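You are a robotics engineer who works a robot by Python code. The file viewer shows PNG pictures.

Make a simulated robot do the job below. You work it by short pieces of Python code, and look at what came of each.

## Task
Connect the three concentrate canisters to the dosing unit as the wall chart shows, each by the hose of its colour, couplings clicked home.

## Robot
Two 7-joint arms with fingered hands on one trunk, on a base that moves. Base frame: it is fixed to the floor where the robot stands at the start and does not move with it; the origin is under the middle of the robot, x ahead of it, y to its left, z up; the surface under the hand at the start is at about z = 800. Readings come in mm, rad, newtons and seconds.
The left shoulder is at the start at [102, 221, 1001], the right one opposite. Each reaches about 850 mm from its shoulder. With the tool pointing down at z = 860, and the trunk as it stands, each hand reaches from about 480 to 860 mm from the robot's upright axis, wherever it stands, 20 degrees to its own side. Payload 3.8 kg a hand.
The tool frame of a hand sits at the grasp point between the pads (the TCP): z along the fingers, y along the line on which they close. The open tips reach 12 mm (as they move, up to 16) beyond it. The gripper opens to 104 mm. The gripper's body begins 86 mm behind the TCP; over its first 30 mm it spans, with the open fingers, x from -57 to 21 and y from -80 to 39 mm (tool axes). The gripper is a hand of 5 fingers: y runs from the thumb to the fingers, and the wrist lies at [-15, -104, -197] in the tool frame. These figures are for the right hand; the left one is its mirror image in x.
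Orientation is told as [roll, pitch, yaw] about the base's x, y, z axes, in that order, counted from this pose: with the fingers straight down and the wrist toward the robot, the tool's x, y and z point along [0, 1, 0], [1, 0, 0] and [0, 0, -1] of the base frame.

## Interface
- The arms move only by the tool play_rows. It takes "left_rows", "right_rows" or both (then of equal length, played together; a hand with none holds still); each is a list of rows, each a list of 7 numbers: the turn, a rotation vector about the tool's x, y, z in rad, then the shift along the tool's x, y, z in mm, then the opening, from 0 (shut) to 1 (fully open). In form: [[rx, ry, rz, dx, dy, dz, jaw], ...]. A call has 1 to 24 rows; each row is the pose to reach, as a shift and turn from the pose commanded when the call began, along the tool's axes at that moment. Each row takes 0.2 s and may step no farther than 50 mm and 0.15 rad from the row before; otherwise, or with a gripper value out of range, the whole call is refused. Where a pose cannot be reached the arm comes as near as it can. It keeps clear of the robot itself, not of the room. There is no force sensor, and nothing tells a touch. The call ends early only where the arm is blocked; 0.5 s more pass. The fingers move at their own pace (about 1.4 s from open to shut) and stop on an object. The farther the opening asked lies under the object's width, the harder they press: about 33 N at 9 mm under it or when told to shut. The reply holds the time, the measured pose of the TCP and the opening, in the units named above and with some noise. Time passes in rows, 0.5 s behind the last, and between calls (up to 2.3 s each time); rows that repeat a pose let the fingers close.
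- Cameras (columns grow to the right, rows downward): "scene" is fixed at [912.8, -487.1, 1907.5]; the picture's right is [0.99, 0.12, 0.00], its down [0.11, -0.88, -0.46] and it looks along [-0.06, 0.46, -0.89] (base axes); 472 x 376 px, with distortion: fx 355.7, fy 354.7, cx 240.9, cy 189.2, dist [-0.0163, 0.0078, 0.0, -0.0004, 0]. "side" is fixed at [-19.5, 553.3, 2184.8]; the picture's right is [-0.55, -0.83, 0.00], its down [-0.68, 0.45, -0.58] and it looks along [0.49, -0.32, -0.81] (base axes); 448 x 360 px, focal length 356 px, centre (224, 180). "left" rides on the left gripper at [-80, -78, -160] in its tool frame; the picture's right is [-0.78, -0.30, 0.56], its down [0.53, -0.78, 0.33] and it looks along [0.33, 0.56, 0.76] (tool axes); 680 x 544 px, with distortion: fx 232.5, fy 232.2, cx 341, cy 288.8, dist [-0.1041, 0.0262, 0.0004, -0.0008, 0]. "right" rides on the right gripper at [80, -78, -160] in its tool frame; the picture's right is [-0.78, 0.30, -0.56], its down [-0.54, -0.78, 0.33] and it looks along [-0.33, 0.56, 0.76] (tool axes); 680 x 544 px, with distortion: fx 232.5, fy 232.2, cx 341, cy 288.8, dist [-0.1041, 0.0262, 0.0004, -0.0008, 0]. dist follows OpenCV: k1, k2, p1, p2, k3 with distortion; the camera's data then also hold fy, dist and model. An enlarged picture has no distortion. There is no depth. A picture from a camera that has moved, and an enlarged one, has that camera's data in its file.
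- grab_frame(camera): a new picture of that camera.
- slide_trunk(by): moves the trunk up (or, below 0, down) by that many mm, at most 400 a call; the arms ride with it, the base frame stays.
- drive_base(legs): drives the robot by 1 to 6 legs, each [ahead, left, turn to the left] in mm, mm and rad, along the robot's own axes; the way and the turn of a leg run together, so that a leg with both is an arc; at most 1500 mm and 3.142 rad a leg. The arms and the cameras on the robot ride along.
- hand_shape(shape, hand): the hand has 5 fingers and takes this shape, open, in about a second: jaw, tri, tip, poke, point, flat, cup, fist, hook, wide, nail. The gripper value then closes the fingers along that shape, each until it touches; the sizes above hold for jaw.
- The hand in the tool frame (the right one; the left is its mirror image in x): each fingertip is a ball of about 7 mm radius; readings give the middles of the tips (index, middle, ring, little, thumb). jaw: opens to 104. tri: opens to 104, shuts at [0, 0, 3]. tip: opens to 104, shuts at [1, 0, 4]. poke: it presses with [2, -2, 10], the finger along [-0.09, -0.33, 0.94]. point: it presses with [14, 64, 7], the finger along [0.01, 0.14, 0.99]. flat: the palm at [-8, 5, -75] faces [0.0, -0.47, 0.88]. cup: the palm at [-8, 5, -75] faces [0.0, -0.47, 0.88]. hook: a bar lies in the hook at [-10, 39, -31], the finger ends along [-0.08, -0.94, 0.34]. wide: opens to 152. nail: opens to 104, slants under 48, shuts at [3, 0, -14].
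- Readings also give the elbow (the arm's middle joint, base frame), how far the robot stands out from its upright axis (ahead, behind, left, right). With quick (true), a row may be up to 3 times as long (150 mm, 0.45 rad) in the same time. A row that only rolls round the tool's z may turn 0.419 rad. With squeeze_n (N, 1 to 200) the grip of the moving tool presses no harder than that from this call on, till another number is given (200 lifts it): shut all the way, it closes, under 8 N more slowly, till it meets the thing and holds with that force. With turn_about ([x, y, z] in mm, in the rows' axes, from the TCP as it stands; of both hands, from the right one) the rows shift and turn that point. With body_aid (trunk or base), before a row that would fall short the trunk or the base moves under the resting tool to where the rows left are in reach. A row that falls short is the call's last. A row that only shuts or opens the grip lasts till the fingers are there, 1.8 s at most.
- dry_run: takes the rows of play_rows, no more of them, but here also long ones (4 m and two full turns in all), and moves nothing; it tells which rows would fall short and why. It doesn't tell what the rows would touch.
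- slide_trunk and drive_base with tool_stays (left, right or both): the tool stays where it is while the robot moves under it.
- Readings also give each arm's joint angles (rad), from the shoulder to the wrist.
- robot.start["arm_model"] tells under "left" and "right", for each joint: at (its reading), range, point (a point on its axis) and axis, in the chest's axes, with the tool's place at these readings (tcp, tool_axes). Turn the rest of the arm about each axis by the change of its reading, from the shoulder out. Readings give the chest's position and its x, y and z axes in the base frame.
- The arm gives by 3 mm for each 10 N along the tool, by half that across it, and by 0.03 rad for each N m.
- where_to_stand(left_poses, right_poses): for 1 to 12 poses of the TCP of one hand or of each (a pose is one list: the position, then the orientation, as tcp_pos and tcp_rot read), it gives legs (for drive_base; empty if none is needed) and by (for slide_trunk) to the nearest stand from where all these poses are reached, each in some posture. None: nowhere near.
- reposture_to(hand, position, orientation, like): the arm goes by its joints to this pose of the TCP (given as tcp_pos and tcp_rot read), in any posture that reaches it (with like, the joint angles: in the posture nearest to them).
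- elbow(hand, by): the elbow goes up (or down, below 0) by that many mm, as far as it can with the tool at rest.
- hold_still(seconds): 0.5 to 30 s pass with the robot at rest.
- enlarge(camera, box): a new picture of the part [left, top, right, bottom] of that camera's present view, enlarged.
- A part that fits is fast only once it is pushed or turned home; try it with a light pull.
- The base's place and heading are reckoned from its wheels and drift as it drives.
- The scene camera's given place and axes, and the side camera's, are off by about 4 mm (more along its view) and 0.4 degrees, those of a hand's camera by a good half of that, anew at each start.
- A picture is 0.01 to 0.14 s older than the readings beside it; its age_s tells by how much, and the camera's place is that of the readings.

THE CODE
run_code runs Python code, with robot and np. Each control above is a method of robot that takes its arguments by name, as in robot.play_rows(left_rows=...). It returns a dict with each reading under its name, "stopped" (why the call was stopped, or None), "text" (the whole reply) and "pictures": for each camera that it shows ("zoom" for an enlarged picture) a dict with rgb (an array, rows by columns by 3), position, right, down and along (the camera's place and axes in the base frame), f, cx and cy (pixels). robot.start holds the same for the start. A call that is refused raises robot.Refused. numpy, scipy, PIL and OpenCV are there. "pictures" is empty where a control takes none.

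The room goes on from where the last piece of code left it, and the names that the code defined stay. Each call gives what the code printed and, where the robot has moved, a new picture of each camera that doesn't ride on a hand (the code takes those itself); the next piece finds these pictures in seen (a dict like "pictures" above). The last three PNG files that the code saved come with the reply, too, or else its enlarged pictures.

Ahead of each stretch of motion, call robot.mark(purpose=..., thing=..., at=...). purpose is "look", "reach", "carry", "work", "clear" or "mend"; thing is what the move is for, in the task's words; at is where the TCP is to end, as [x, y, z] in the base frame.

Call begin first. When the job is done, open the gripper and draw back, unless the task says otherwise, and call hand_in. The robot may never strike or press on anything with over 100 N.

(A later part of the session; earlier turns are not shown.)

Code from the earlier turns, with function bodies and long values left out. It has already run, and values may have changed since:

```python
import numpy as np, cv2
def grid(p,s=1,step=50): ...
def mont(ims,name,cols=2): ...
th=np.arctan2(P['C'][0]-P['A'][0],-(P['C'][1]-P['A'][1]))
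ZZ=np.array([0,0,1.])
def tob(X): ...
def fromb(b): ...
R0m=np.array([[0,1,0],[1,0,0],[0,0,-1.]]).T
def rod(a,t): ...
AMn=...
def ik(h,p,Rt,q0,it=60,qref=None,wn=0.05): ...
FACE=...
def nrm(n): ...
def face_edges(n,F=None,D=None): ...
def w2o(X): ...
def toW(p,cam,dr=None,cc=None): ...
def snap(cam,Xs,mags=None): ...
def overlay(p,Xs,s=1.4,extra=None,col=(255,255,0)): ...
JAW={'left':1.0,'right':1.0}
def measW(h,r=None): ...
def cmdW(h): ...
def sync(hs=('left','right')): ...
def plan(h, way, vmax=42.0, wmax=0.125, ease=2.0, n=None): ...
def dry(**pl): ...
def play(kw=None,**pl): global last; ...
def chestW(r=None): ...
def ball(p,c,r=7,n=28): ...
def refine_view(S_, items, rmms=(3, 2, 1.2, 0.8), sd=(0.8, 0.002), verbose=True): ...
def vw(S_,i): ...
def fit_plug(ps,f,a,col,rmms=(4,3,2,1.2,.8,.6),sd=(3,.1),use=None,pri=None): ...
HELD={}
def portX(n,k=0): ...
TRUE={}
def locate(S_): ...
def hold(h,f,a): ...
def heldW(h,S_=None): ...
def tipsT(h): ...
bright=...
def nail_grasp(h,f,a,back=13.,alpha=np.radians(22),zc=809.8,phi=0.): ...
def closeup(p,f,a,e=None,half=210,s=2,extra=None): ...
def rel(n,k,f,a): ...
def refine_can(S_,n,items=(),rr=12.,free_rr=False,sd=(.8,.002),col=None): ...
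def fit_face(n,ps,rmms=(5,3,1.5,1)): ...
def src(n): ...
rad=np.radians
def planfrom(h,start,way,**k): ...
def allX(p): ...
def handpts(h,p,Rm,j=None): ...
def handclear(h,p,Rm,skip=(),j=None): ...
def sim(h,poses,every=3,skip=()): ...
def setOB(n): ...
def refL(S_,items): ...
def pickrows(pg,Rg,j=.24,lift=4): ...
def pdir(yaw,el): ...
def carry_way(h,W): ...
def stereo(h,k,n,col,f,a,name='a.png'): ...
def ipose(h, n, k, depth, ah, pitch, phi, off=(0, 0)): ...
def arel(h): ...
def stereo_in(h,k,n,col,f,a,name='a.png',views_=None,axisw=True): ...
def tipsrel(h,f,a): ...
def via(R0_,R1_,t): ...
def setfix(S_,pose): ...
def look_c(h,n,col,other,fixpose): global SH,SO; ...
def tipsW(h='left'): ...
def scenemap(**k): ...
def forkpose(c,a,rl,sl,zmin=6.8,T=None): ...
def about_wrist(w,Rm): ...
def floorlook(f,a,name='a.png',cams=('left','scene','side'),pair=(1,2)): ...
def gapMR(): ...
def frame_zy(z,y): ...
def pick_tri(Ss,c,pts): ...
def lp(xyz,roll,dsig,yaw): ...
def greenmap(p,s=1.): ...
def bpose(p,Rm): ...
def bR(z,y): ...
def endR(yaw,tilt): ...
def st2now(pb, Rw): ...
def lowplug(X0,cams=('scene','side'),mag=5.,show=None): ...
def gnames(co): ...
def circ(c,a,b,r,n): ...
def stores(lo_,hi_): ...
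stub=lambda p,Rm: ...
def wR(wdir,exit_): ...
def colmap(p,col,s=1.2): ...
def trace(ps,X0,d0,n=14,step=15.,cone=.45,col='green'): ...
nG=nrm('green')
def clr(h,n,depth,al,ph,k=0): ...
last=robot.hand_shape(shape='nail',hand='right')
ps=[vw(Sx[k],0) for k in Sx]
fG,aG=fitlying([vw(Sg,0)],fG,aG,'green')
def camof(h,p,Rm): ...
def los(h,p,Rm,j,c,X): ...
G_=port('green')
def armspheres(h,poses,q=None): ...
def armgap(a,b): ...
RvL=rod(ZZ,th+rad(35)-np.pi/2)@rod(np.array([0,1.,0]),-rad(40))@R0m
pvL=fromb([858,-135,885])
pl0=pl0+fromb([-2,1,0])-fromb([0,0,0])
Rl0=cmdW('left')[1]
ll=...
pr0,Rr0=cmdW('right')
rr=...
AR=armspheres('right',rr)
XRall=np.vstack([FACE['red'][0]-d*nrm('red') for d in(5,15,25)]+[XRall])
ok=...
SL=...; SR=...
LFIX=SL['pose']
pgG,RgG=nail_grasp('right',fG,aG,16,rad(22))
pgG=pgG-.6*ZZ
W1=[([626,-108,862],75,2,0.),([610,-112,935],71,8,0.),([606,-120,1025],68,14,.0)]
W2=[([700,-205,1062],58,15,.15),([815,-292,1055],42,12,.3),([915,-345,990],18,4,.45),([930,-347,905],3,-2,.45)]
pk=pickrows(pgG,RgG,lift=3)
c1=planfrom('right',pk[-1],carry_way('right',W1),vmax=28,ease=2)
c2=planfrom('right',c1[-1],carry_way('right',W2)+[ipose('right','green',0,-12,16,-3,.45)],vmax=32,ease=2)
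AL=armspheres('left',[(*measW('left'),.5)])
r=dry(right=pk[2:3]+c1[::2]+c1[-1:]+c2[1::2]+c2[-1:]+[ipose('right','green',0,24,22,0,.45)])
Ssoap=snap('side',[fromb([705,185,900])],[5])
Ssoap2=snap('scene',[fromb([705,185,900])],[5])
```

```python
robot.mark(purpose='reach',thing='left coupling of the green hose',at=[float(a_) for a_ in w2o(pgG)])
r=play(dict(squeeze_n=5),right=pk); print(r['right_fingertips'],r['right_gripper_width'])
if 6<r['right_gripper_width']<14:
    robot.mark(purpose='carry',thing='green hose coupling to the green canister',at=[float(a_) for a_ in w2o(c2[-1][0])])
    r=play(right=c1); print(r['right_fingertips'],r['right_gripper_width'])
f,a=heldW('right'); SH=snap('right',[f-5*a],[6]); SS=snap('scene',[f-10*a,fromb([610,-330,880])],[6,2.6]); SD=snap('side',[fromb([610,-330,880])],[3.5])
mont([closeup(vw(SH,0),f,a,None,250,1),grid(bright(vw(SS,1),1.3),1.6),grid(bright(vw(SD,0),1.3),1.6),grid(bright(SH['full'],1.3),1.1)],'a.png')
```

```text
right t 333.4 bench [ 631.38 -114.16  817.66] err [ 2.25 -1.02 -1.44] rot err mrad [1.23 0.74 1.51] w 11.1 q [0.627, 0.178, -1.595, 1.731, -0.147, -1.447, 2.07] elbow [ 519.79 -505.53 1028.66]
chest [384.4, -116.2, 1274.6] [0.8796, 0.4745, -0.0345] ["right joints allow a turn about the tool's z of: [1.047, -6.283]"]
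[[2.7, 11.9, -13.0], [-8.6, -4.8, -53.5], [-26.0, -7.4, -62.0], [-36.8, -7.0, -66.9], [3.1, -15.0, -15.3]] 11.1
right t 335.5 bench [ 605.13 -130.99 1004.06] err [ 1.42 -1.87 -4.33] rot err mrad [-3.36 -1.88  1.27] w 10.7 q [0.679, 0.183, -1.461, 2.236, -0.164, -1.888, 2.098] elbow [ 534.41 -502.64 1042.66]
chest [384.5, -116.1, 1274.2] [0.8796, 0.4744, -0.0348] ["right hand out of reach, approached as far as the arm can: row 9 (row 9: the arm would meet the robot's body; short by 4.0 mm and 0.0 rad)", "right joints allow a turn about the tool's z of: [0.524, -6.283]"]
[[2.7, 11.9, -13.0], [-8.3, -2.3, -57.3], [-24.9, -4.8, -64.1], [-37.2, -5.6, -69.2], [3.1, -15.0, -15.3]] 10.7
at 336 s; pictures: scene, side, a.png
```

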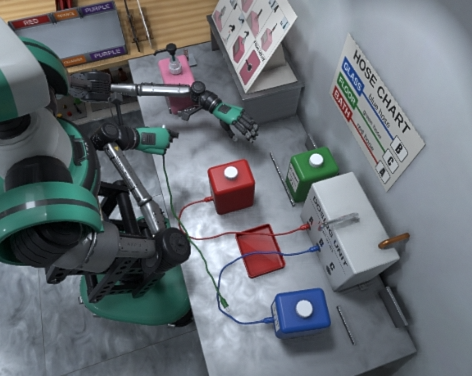

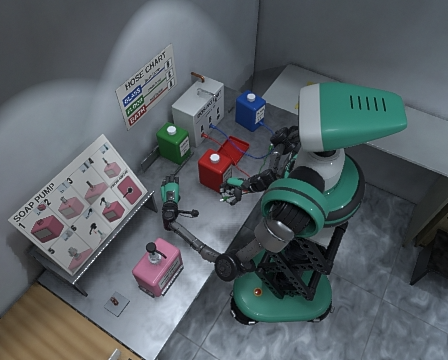

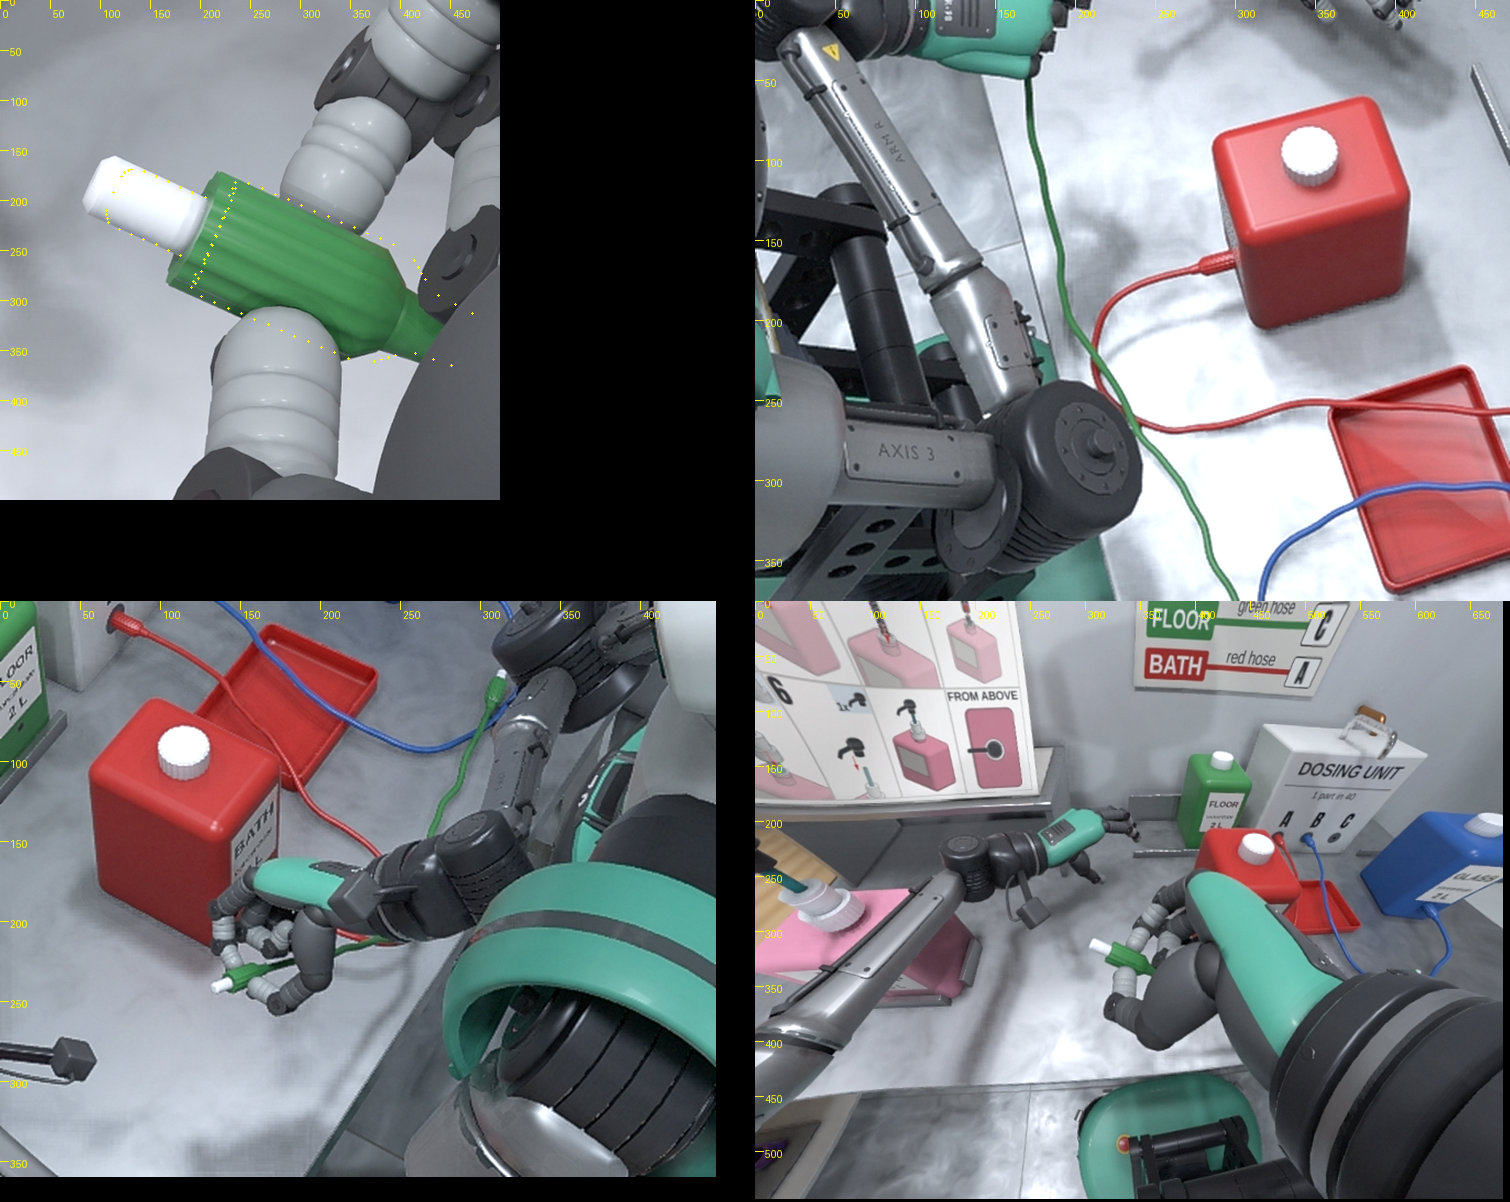

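```python
sync(['right']); TRUE['right']=measW('right'); pT,RT=TRUE['right']
at0=np.array([np.cos(rad(6)),0,np.sin(rad(6))]); f0=pT+RT@(np.array([2.9,-1.5,-13.])+16*at0); a0=RT@at0
SD=snap('side',[f0],[6]); 
f,a,ed=fit_plug([vw(SH,0),vw(SD,0)],f0,a0,'green',sd=(3,.25),rmms=(3,2,1.2,.8,.5)); 
Hn=HELD['right']; hold('right',f,a); Hm=HELD['right']
HELD['right']=Hn
W2=[([700,-205,1062],58,13,.15),([815,-292,1055],42,8,.3),([915,-345,990],18,0,.45),([930,-347,910],3,-3,.45)]
way=carry_way('right',W2); HELD['right']=Hm if -8<arel('right') and np.linalg.norm(Hm[0]-Hn[0])<9 else Hn
ah=15; tg=ipose('right','green',0,-11,ah,ah-arel('right')+2,.45); print(arel('right'),tob(tg[0]))
c2=plan('right',way+[tg],vmax=34,ease=2); sim('right',c2,4,('bench',)); r=dry(right=c2)
if 'every row' in r['text'] and min(handclear('right',p,Rm,('bench',),0.)[0] for p,Rm,j in c2)>5:
    r=play(right=c2); print(r['right_fingertips'],r['right_gripper_width'])
    f,a=look_c('right','green','green','left',LFIX); f,a=stereo('right',0,'green','green',f,a); tipsrel('right',f,a)
    SS=snap('scene',[fromb([760,-500,830])],[2.3]); mont([grid(bright(vw(SS,0),1.3),1.9),overlay(bright(vw(SH,1),1.3),np.vstack([face_edges('green')[0],portX('green')]),1.3)],'b.png')
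else: mont([closeup(vw(SH,0),f,a,ed[0],250,2),closeup(vw(SD,0),f,a,ed[1],60,8)],'a.png')
```

```text
plug fit n [68, 54] med 0.98 sd [0.37 0.17 0.76 0.34 0.67]
held: front [ 20.79  -2.82 -10.46] axis [ 0.98 -0.03  0.21] alpha 12.0 axis at x=0 [ -2.22 -14.87]
11.964101243956573 [ 913.78 -339.39  835.83]
0 [ 610. -136. 1008.] j0.00 e0.0 q [ 0.68  0.2  -1.44  2.25 -0.15 -1.89  2.09] lim0.12 elb [ 535. -508. 1042.] arm 158 red hand (116, 'red', 9)
4 [ 700. -217. 1045.] j0.00 e0.0 q [ 0.68  0.39 -1.03  2.3   0.18 -1.86  2.  ] lim0.15 elb [ 540. -566. 1058.] arm 173 red hand (70, 'redcap', 9)
8 [ 808. -299. 1039.] j0.00 e0.0 q [ 0.72  0.45 -0.75  2.03  0.4  -1.82  1.95] lim0.18 elb [ 549. -587. 1075.] arm 152 redcap hand (59, 'redcap', 9)
12 [ 903. -344.  971.] j0.00 e0.0 q [ 0.8   0.3  -0.67  1.49  0.38 -1.76  2.1 ] lim0.25 elb [ 573. -546. 1085.] arm 112 redcap hand (40, 'green', 2)
16 [ 915. -340.  844.] j0.00 e0.0 q [ 0.78  0.13 -0.72  1.06  0.26 -1.55  2.32] lim0.45 elb [ 570. -497. 1073.] arm 15 red hand (12, 'red', 18)
17 [ 914. -339.  836.] j0.00 e0.0 q [ 0.78  0.12 -0.72  1.03  0.26 -1.54  2.32] lim0.47 elb [ 569. -494. 1073.] arm 10 red hand (11, 'red', 18)
dry: [18] every row is in reach
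right fingertips at the last pose, as now bent (base frame): [[976.0, 67.0, 842.0], [958.0, 55.0, 884.0], [941.0, 48.0, 887.0], [929.0, 43.0, 890.0], [966.0, 88.0, 855.0]]
right t 340.1 bench [ 915.47 -336.2   835.56] err [ 1.69  3.19 -0.28] rot err mrad [ 3.69 -1.61  2.06] w 10.1 q [0.784, 0.119, -0.723, 1.016, 0.26, -1.527, 2.321] elbow [ 569.85 -492.41 1073.76]
chest [384.6, -116.3, 1274.2] [0.8796, 0.4744, -0.0347] ["right joints allow a turn about the tool's z of: [0.698, -3.316]"]
[[2.7, 11.9, -13.0], [-8.3, -2.3, -57.3], [-24.9, -4.8, -64.1], [-37.2, -5.6, -69.2], [2.2, -14.3, -15.2]] 10.1
outline: shift [ 0.26 -0.92  0.03] mrad [ 0.18 -0.01  0.27] rr 13.80 n 19 19 med px 0.06
right located [ 915.49 -336.7   835.42] vs cmd [ 1.71  2.69 -0.42] mrad [2.24 1.78 2.93] vs reading [ 0.02 -0.5  -0.14]
if not slipped:   front vs port (in,left,up) [-23.15   3.52  -2.14] tip [-9.17  3.24 -1.5 ] yaw -1.2 elev 2.6
plug fit n [42, 10] med 0.64 sd [0.09 0.09 0.24 0.32 0.67]
held: front [ 17.81  -5.13 -11.6 ] axis [ 0.93 -0.18  0.32] alpha 18.6 axis at x=0 [ -1.65 -17.72]
   front vs port (in,left,up) [-26.27   5.53  -0.78] tip [-12.48   7.93  -0.71] yaw 9.9 elev 0.3
tips s,y,up [[-17.59  17.03  -3.53]
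 [-14.    -9.17  -1.64]] camera (np.float64(46.78291683007438), 'greencap')
at 343 s; pictures: scene, side, a.png, b.png
```

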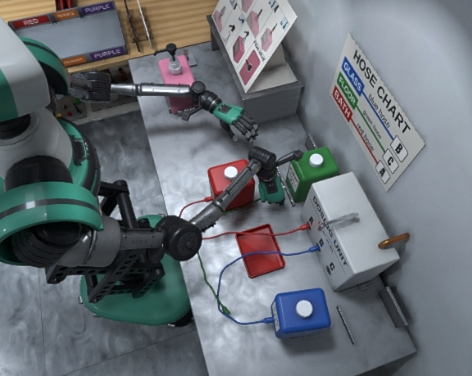

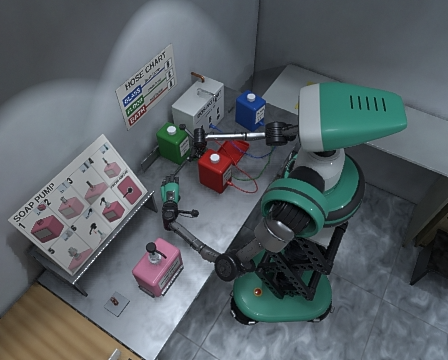

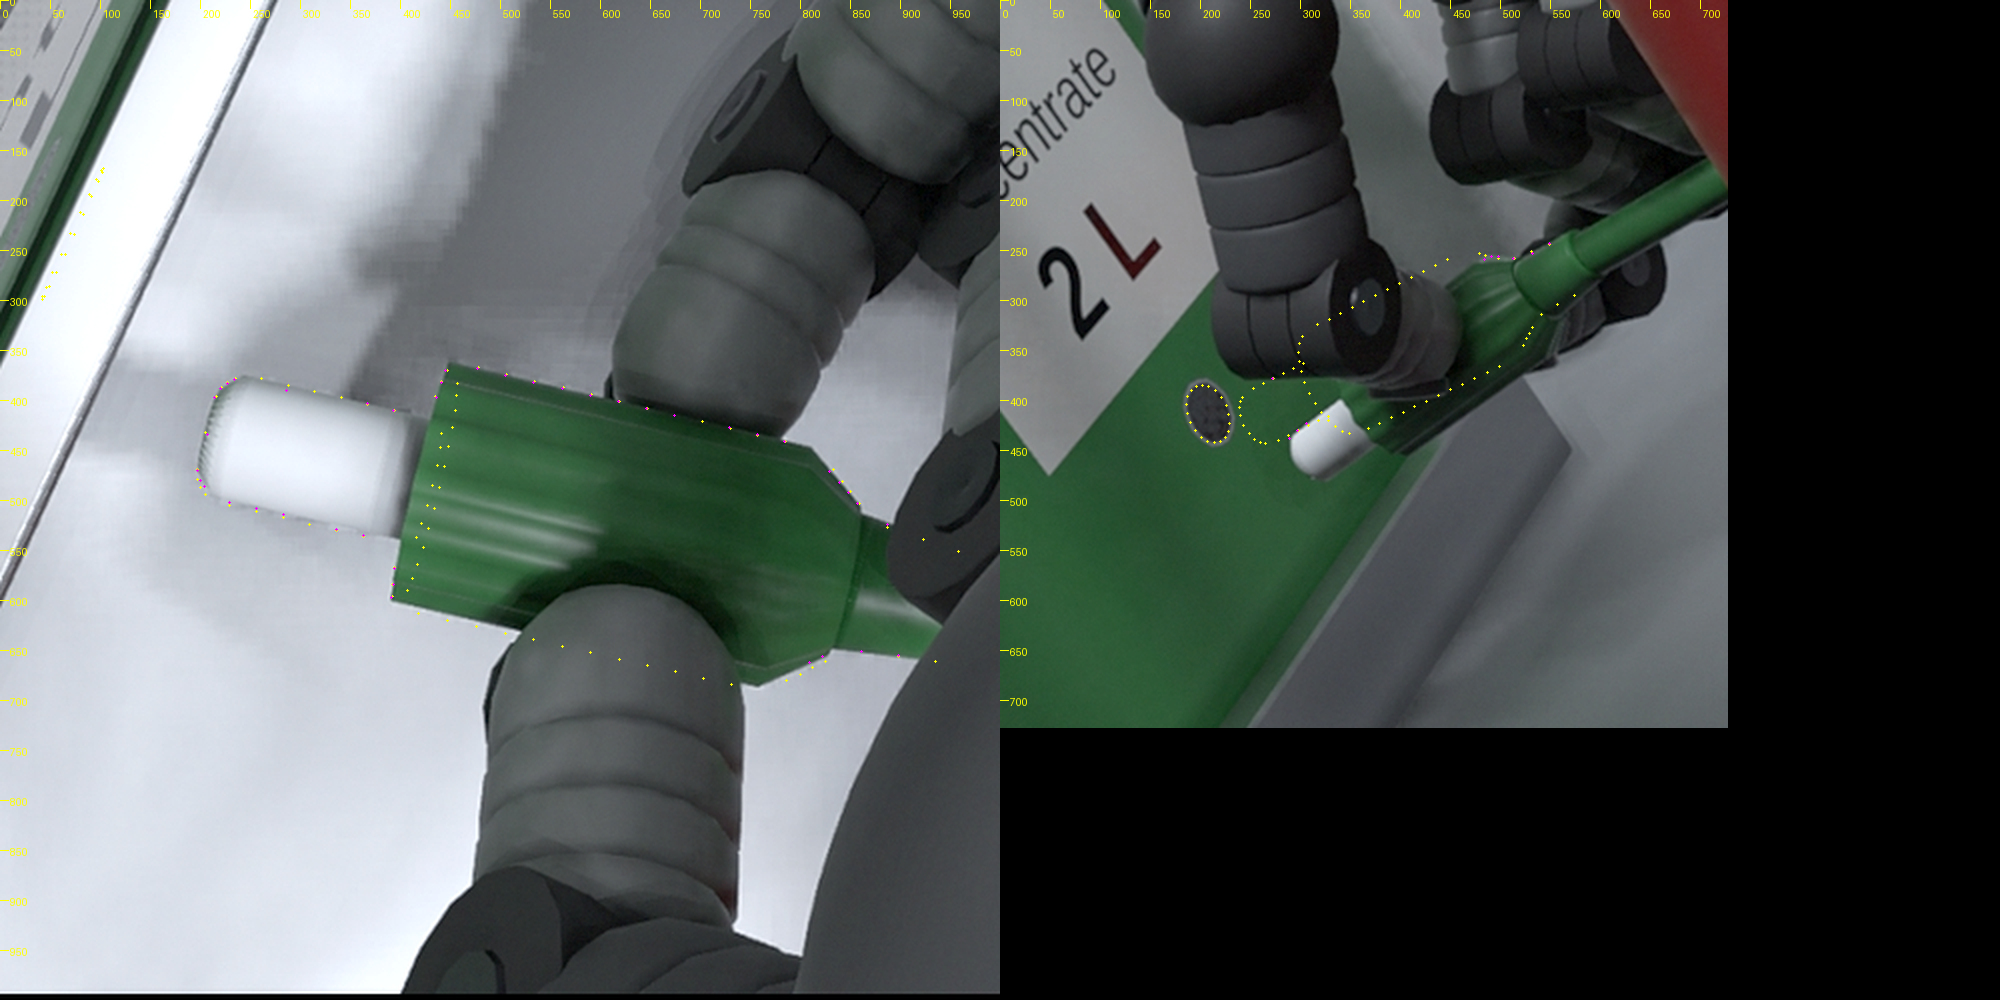

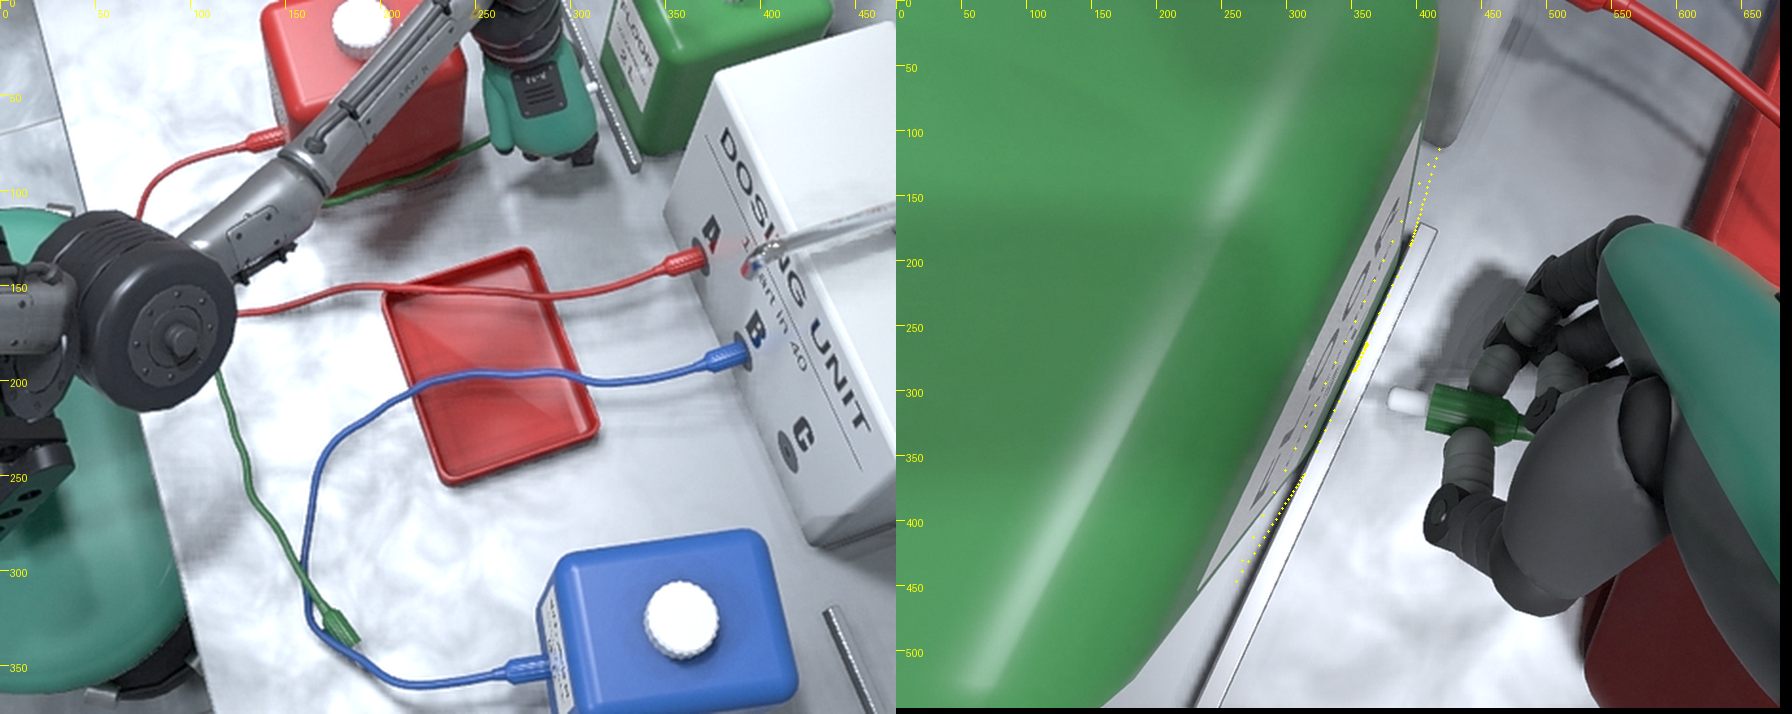

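```python
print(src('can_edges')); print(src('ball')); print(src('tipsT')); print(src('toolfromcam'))
SH=snap('right',[f-2*a,FACE['green'][0]+55*ZZ],[6,2]); SO=setfix(snap('left',[f-2*a,FACE['green'][0]+55*ZZ],[6,4]),LFIX); SD=snap('side',[G_],[6]); SS=snap('scene',[G_],[6])
print('cam',tob(toW(dict(SH['rep']),'right')['position']),'left now vs fixed',tob(toW(dict(SO['rep']),'left')['position']-LFIX['position']))
T_=tipsW('right'); rail=np.array([fromb([u_,v_,822]) for u_ in(946,954) for v_ in np.arange(-401,-260,6)])
X0=np.vstack([face_edges('green')[0],portX('green'),rail])
mont([overlay(bright(vw(S_,i),1.5),np.vstack([X0]+[ball(vw(S_,i),t) for t in T_[[0,4]]]),s) for S_,i,s in((SO,0,1.35),(SH,1,1.35),(SH,-1,1.35),(SD,0,2))],'a.png')
```

```text
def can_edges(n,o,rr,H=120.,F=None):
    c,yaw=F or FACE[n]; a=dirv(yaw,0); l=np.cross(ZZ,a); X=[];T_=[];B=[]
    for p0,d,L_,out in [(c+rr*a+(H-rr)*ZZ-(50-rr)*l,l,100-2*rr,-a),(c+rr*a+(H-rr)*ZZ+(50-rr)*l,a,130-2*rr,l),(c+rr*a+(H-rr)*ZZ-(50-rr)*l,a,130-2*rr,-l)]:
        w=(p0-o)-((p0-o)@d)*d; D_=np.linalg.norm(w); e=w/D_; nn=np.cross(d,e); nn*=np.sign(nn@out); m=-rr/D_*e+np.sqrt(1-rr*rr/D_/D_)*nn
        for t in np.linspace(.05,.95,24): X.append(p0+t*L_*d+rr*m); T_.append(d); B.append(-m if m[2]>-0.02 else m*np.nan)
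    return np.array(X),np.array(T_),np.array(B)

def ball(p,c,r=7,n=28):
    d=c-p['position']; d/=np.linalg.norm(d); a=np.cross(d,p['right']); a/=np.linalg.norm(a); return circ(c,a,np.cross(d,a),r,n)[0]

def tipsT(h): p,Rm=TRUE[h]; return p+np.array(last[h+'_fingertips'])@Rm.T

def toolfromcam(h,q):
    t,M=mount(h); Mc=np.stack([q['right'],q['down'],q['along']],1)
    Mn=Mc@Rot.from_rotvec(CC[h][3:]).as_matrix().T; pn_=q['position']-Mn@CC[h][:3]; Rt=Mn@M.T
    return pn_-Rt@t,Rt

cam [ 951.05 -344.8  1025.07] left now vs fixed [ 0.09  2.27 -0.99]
at 347 s; pictures: a.png
```

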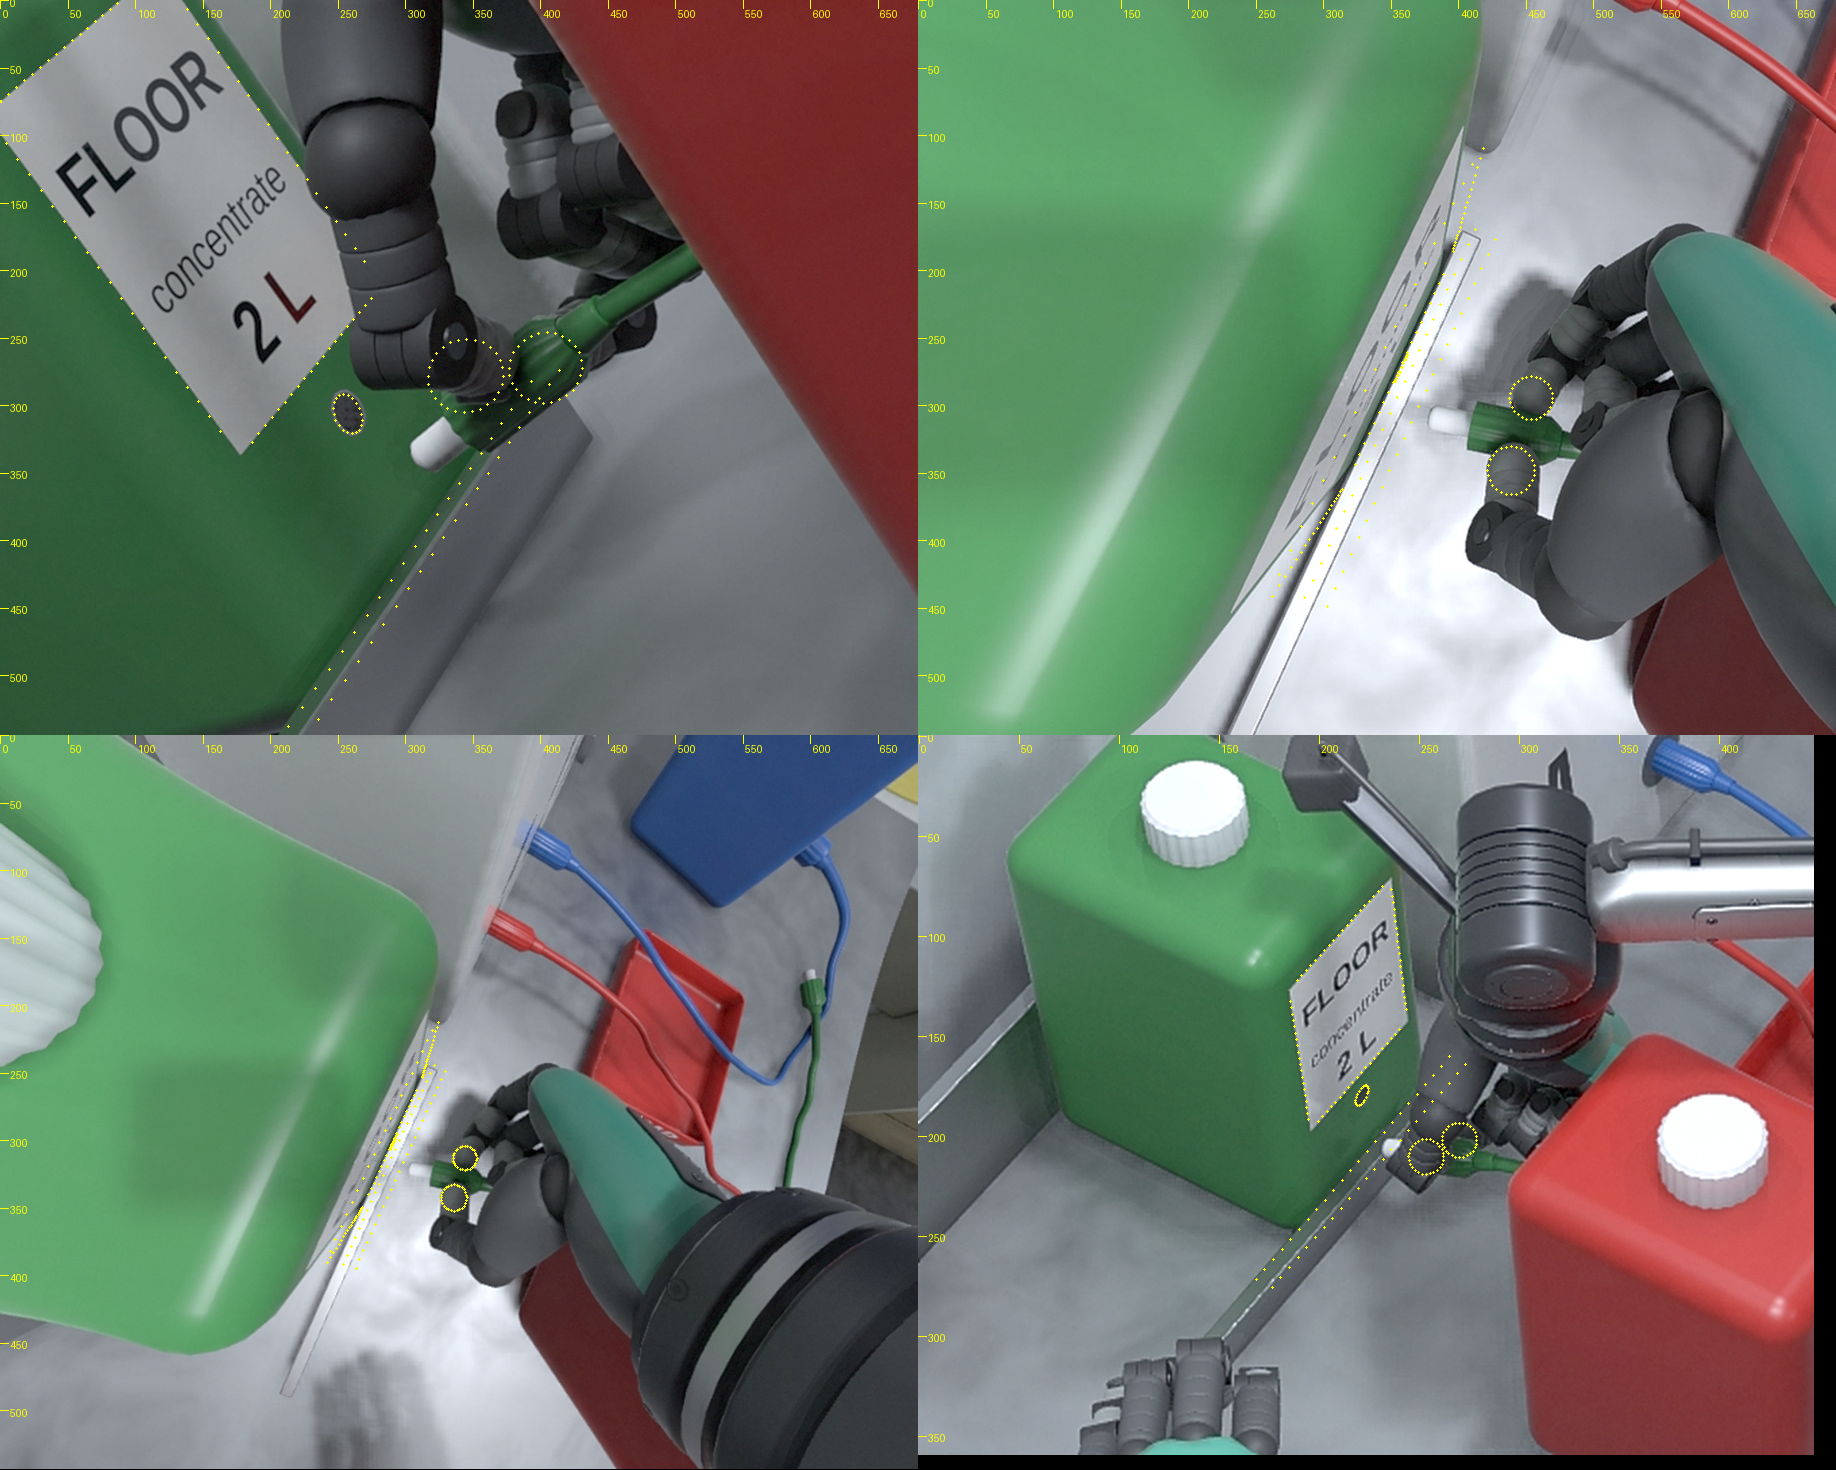

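```python
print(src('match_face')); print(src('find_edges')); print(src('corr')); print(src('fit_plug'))
def shifted(S_,d):
    T=dict(S_); T.pop('pose',None); T['rep']=dict(S_['rep']); T['rep']['position']=np.array(S_['rep']['position'])+d; return T
U_=fromb([1,0,0])-fromb([0,0,0]); V_=fromb([0,1,0])-fromb([0,0,0]); base=toW(dict(SH['rep']),'right')['position']
for du,dv in((-3,0),(-5,0),(-7,0),(-5,3),(-5,-3)):
    T=shifted(SH,du*U_+dv*V_); refine_can(T,'green',[(1,'green')],13.8,sd=(3,.003)); print('   total',tob(T['pose']['position']-base))
```

```text
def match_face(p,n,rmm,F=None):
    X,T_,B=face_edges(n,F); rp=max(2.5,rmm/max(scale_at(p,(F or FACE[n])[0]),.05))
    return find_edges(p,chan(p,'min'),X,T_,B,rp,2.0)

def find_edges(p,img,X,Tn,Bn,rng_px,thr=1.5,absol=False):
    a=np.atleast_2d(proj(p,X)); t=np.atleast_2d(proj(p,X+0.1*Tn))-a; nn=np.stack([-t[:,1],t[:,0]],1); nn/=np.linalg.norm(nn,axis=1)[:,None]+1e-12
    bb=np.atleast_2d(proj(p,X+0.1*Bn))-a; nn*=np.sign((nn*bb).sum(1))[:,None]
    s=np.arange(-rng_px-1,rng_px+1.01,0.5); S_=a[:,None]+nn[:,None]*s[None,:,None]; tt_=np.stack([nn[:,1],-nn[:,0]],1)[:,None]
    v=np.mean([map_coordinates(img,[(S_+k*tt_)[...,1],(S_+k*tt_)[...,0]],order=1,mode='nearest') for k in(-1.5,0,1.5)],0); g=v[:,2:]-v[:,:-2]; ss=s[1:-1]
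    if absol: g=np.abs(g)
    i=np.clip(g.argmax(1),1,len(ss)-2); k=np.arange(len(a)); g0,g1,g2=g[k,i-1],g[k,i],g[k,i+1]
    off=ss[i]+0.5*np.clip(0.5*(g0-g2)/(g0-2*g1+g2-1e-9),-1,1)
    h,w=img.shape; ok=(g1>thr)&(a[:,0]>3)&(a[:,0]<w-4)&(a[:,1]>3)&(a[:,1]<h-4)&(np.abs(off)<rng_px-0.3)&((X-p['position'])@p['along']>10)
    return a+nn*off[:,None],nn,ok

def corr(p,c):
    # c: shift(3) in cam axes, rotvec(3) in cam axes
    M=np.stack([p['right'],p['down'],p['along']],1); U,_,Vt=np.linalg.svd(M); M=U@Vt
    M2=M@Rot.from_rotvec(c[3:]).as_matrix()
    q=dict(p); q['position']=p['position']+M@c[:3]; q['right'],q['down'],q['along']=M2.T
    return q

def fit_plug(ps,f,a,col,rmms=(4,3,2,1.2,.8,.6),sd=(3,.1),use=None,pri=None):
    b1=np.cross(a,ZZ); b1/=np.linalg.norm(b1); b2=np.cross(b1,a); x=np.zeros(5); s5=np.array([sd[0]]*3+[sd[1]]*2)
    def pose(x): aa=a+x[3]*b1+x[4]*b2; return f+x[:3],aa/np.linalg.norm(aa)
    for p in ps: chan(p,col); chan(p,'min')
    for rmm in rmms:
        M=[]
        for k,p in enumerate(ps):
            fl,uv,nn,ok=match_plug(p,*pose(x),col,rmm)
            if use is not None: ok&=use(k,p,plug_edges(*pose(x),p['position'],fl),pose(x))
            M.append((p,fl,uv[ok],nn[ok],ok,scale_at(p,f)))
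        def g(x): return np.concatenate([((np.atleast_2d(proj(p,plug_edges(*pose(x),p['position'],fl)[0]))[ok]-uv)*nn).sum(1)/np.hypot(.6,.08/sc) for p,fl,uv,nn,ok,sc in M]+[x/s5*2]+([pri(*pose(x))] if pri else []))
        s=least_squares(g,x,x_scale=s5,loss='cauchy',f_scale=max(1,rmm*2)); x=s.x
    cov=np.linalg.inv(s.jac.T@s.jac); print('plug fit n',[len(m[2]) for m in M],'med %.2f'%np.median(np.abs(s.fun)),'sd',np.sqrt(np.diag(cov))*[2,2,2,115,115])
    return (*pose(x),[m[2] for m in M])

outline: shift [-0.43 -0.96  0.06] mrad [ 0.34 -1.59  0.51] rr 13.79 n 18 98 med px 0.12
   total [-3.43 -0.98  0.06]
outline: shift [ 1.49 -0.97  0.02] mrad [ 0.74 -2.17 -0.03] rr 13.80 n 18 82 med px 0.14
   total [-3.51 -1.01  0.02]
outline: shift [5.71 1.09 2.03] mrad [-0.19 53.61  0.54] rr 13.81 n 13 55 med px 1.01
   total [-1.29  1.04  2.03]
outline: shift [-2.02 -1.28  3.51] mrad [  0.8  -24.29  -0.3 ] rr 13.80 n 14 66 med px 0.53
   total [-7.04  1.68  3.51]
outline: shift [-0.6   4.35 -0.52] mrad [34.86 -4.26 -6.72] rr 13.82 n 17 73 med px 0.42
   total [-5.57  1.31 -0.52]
at 347 s; pictures: none, as the robot has not moved
```

```python
SHIFT=-3.4*U_-1.*V_
def look_g(name='a.png',init=None,inside=False,gap=None,rmms=(3,2,1.2,.8,.5,.4)):
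    global SH,SO,SHIFT
    f,a=heldW('right'); S0=snap('right',[f-2*a,FACE['green'][0]+55*ZZ],[6,2]); SO=setfix(snap('left',[f-2*a],[6]),LFIX); base=toW(dict(S0['rep']),'right')['position']
    SH=shifted(S0,SHIFT); refine_can(SH,'green',[(1,'green')] if (base+SHIFT-G_)@nG<-4 else [],13.8,sd=(1.5,.002)); SHIFT=SH['pose']['position']-base; print('shift',tob(SHIFT))
    locate(SH); f,a=heldW('right',SH); print('if not slipped:',end=''); rel('green',0,f,a)
    if init is not None: f,a=init(f,a)
    if inside:
        g=(f-G_)@nG; f,a=stereo_in('right',0,'green','green',G_+(min(g-1,0) if gap is None else -gap)*nG,nG.copy(),name)
    else: f,a=stereo('right',0,'green','green',f,a,name)
    tipsrel('right',f,a); return f,a
def init1(f,a):
    T_=tipsT('right'); a=pdir(8,-12); return (T_[0]+T_[4])/2+15.5*a,a
f,a=look_g(init=init1)
```

```text
outline: shift [-0.01  0.03  0.06] mrad [ 0.3  -1.59  0.34] rr 13.80 n 18 98 med px 0.12
shift [-3.4  -1.    0.06]
right located [ 912.11 -336.67  835.47] vs cmd [-3.38  0.03  0.05] mrad [ 0.58 -1.51  0.06] vs reading [-3.36 -0.47 -0.09]
if not slipped:   front vs port (in,left,up) [-29.67   5.55  -0.71] tip [-15.88   7.95  -0.62] yaw 9.9 elev 0.4
plug fit n [51, 31] med 0.54 sd [0.07 0.07 0.12 0.28 0.36]
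held: front [14.3  -3.16 -3.19] axis [ 0.84 -0.1   0.53] alpha 32.2 axis at x=0 [ -1.51 -12.26]
   front vs port (in,left,up) [-30.95   7.78  -9.68] tip [-17.63  10.54 -12.99] yaw 11.4 elev -13.7
tips s,y,up [[-16.44  15.06   2.06]
 [-15.48 -11.14   3.64]] camera (np.float64(49.37527591979656), 'greencap')
at 350 s; pictures: a.png
```

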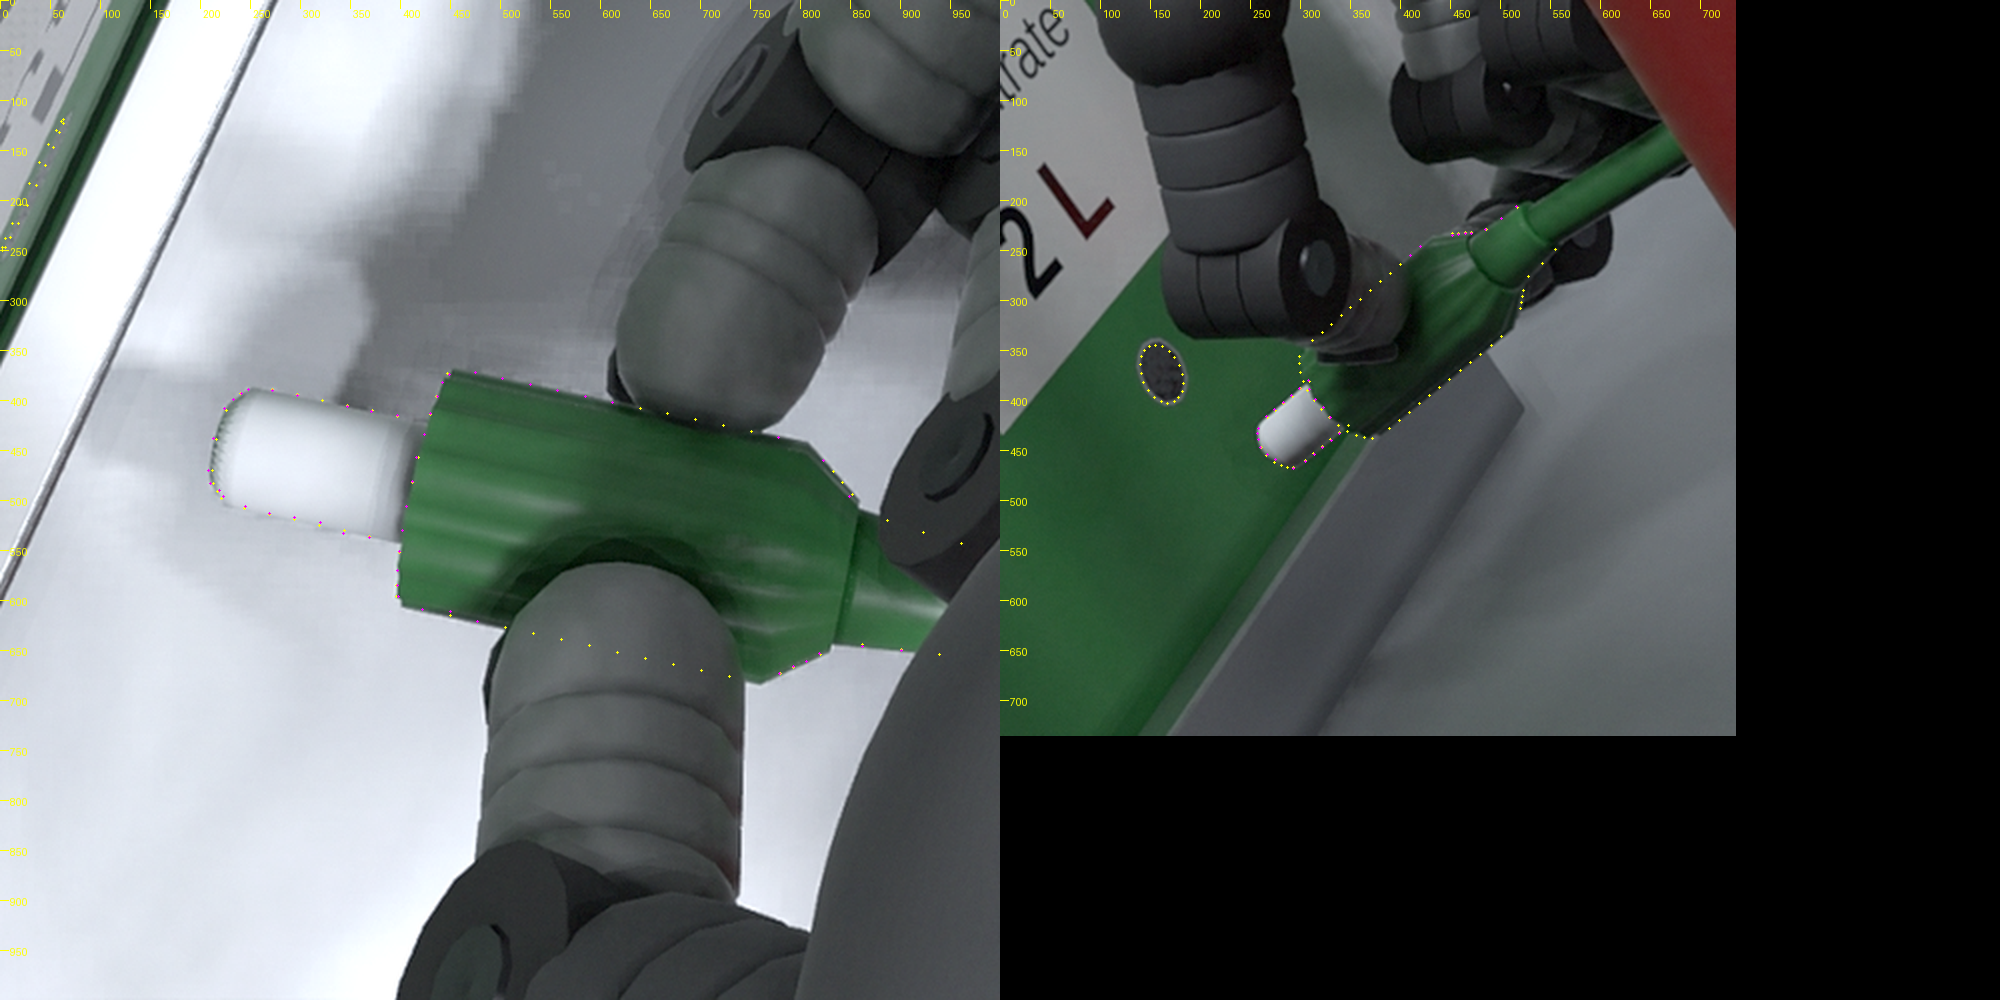

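```python
PHG=.42
tg=ipose('right','green',0,-4.5,21,21-arel('right')+1,PHG); pl=plan('right',[tg],vmax=12,wmax=.06,ease=1.2); sim('right',pl,1,('bench',))
r=play(right=pl); print(r['right_fingertips'],r['right_gripper_width'])
f,a=look_g()
```

```text
0 [ 914. -338.  837.] j0.00 e0.0 q [ 0.78  0.12 -0.73  1.03  0.25 -1.54  2.34] lim0.47 elb [ 569. -493. 1073.] arm 10 red hand (10, 'red', 18)
1 [ 919. -341.  841.] j0.00 e0.0 q [ 0.79  0.11 -0.73  1.02  0.22 -1.55  2.39] lim0.46 elb [ 571. -491. 1075.] arm 12 red hand (12, 'red', 18)
2 [ 923. -343.  845.] j0.00 e0.0 q [ 0.8   0.1  -0.74  1.01  0.19 -1.55  2.43] lim0.45 elb [ 572. -488. 1076.] arm 14 red hand (14, 'red', 18)
3 [ 925. -344.  846.] j0.00 e0.0 q [ 0.8   0.1  -0.74  1.01  0.18 -1.56  2.45] lim0.45 elb [ 573. -487. 1077.] arm 15 red hand (15, 'red', 18)
right t 353.4 bench [ 927.49 -344.31  846.26] err [ 2.13  0.15 -0.08] rot err mrad [-0.91  4.68 -0.03] w 9.0 q [0.813, 0.093, -0.738, 0.984, 0.178, -1.55, 2.44] elbow [ 575.21 -486.18 1080.56]
chest [384.6, -116.2, 1274.2] [0.8796, 0.4745, -0.0348] ["right joints allow a turn about the tool's z of: [0.698, -3.665]"]
[[4.1, 11.4, -12.8], [-8.1, -4.3, -53.7], [-25.3, -5.9, -62.5], [-35.6, -6.8, -66.9], [3.4, -14.7, -13.9]] 9.0
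outline: shift [ 0.32  1.54 -1.09] mrad [-0.21  0.26  0.13] rr 13.78 n 33 108 med px 0.19
shift [-3.07  0.51 -1.03]
right located [ 925.77 -345.08  846.76] vs cmd [ 0.41 -0.62  0.42] mrad [-2.32  4.38  0.92] vs reading [-1.72 -0.77  0.5 ]
if not slipped:   front vs port (in,left,up) [-17.87  -1.53   2.47] tip [-4.16 -0.39 -0.12] yaw 4.6 elev -10.7
plug fit n [52, 29] med 0.38 sd [0.06 0.05 0.13 0.27 0.35]
held: front [14.9  -3.13 -4.31] axis [ 0.88 -0.09  0.47] alpha 27.7 axis at x=0 [ -1.56 -12.18]
   front vs port (in,left,up) [-17.7   -2.06   3.6 ] tip [-3.81 -1.42  1.99] yaw 2.6 elev -6.6
tips s,y,up [[-14.81  14.53   2.45]
 [-13.51 -11.57   3.1 ]] camera (np.float64(60.48548575062824), 'greencap')
at 354 s; pictures: scene, side, a.png
```

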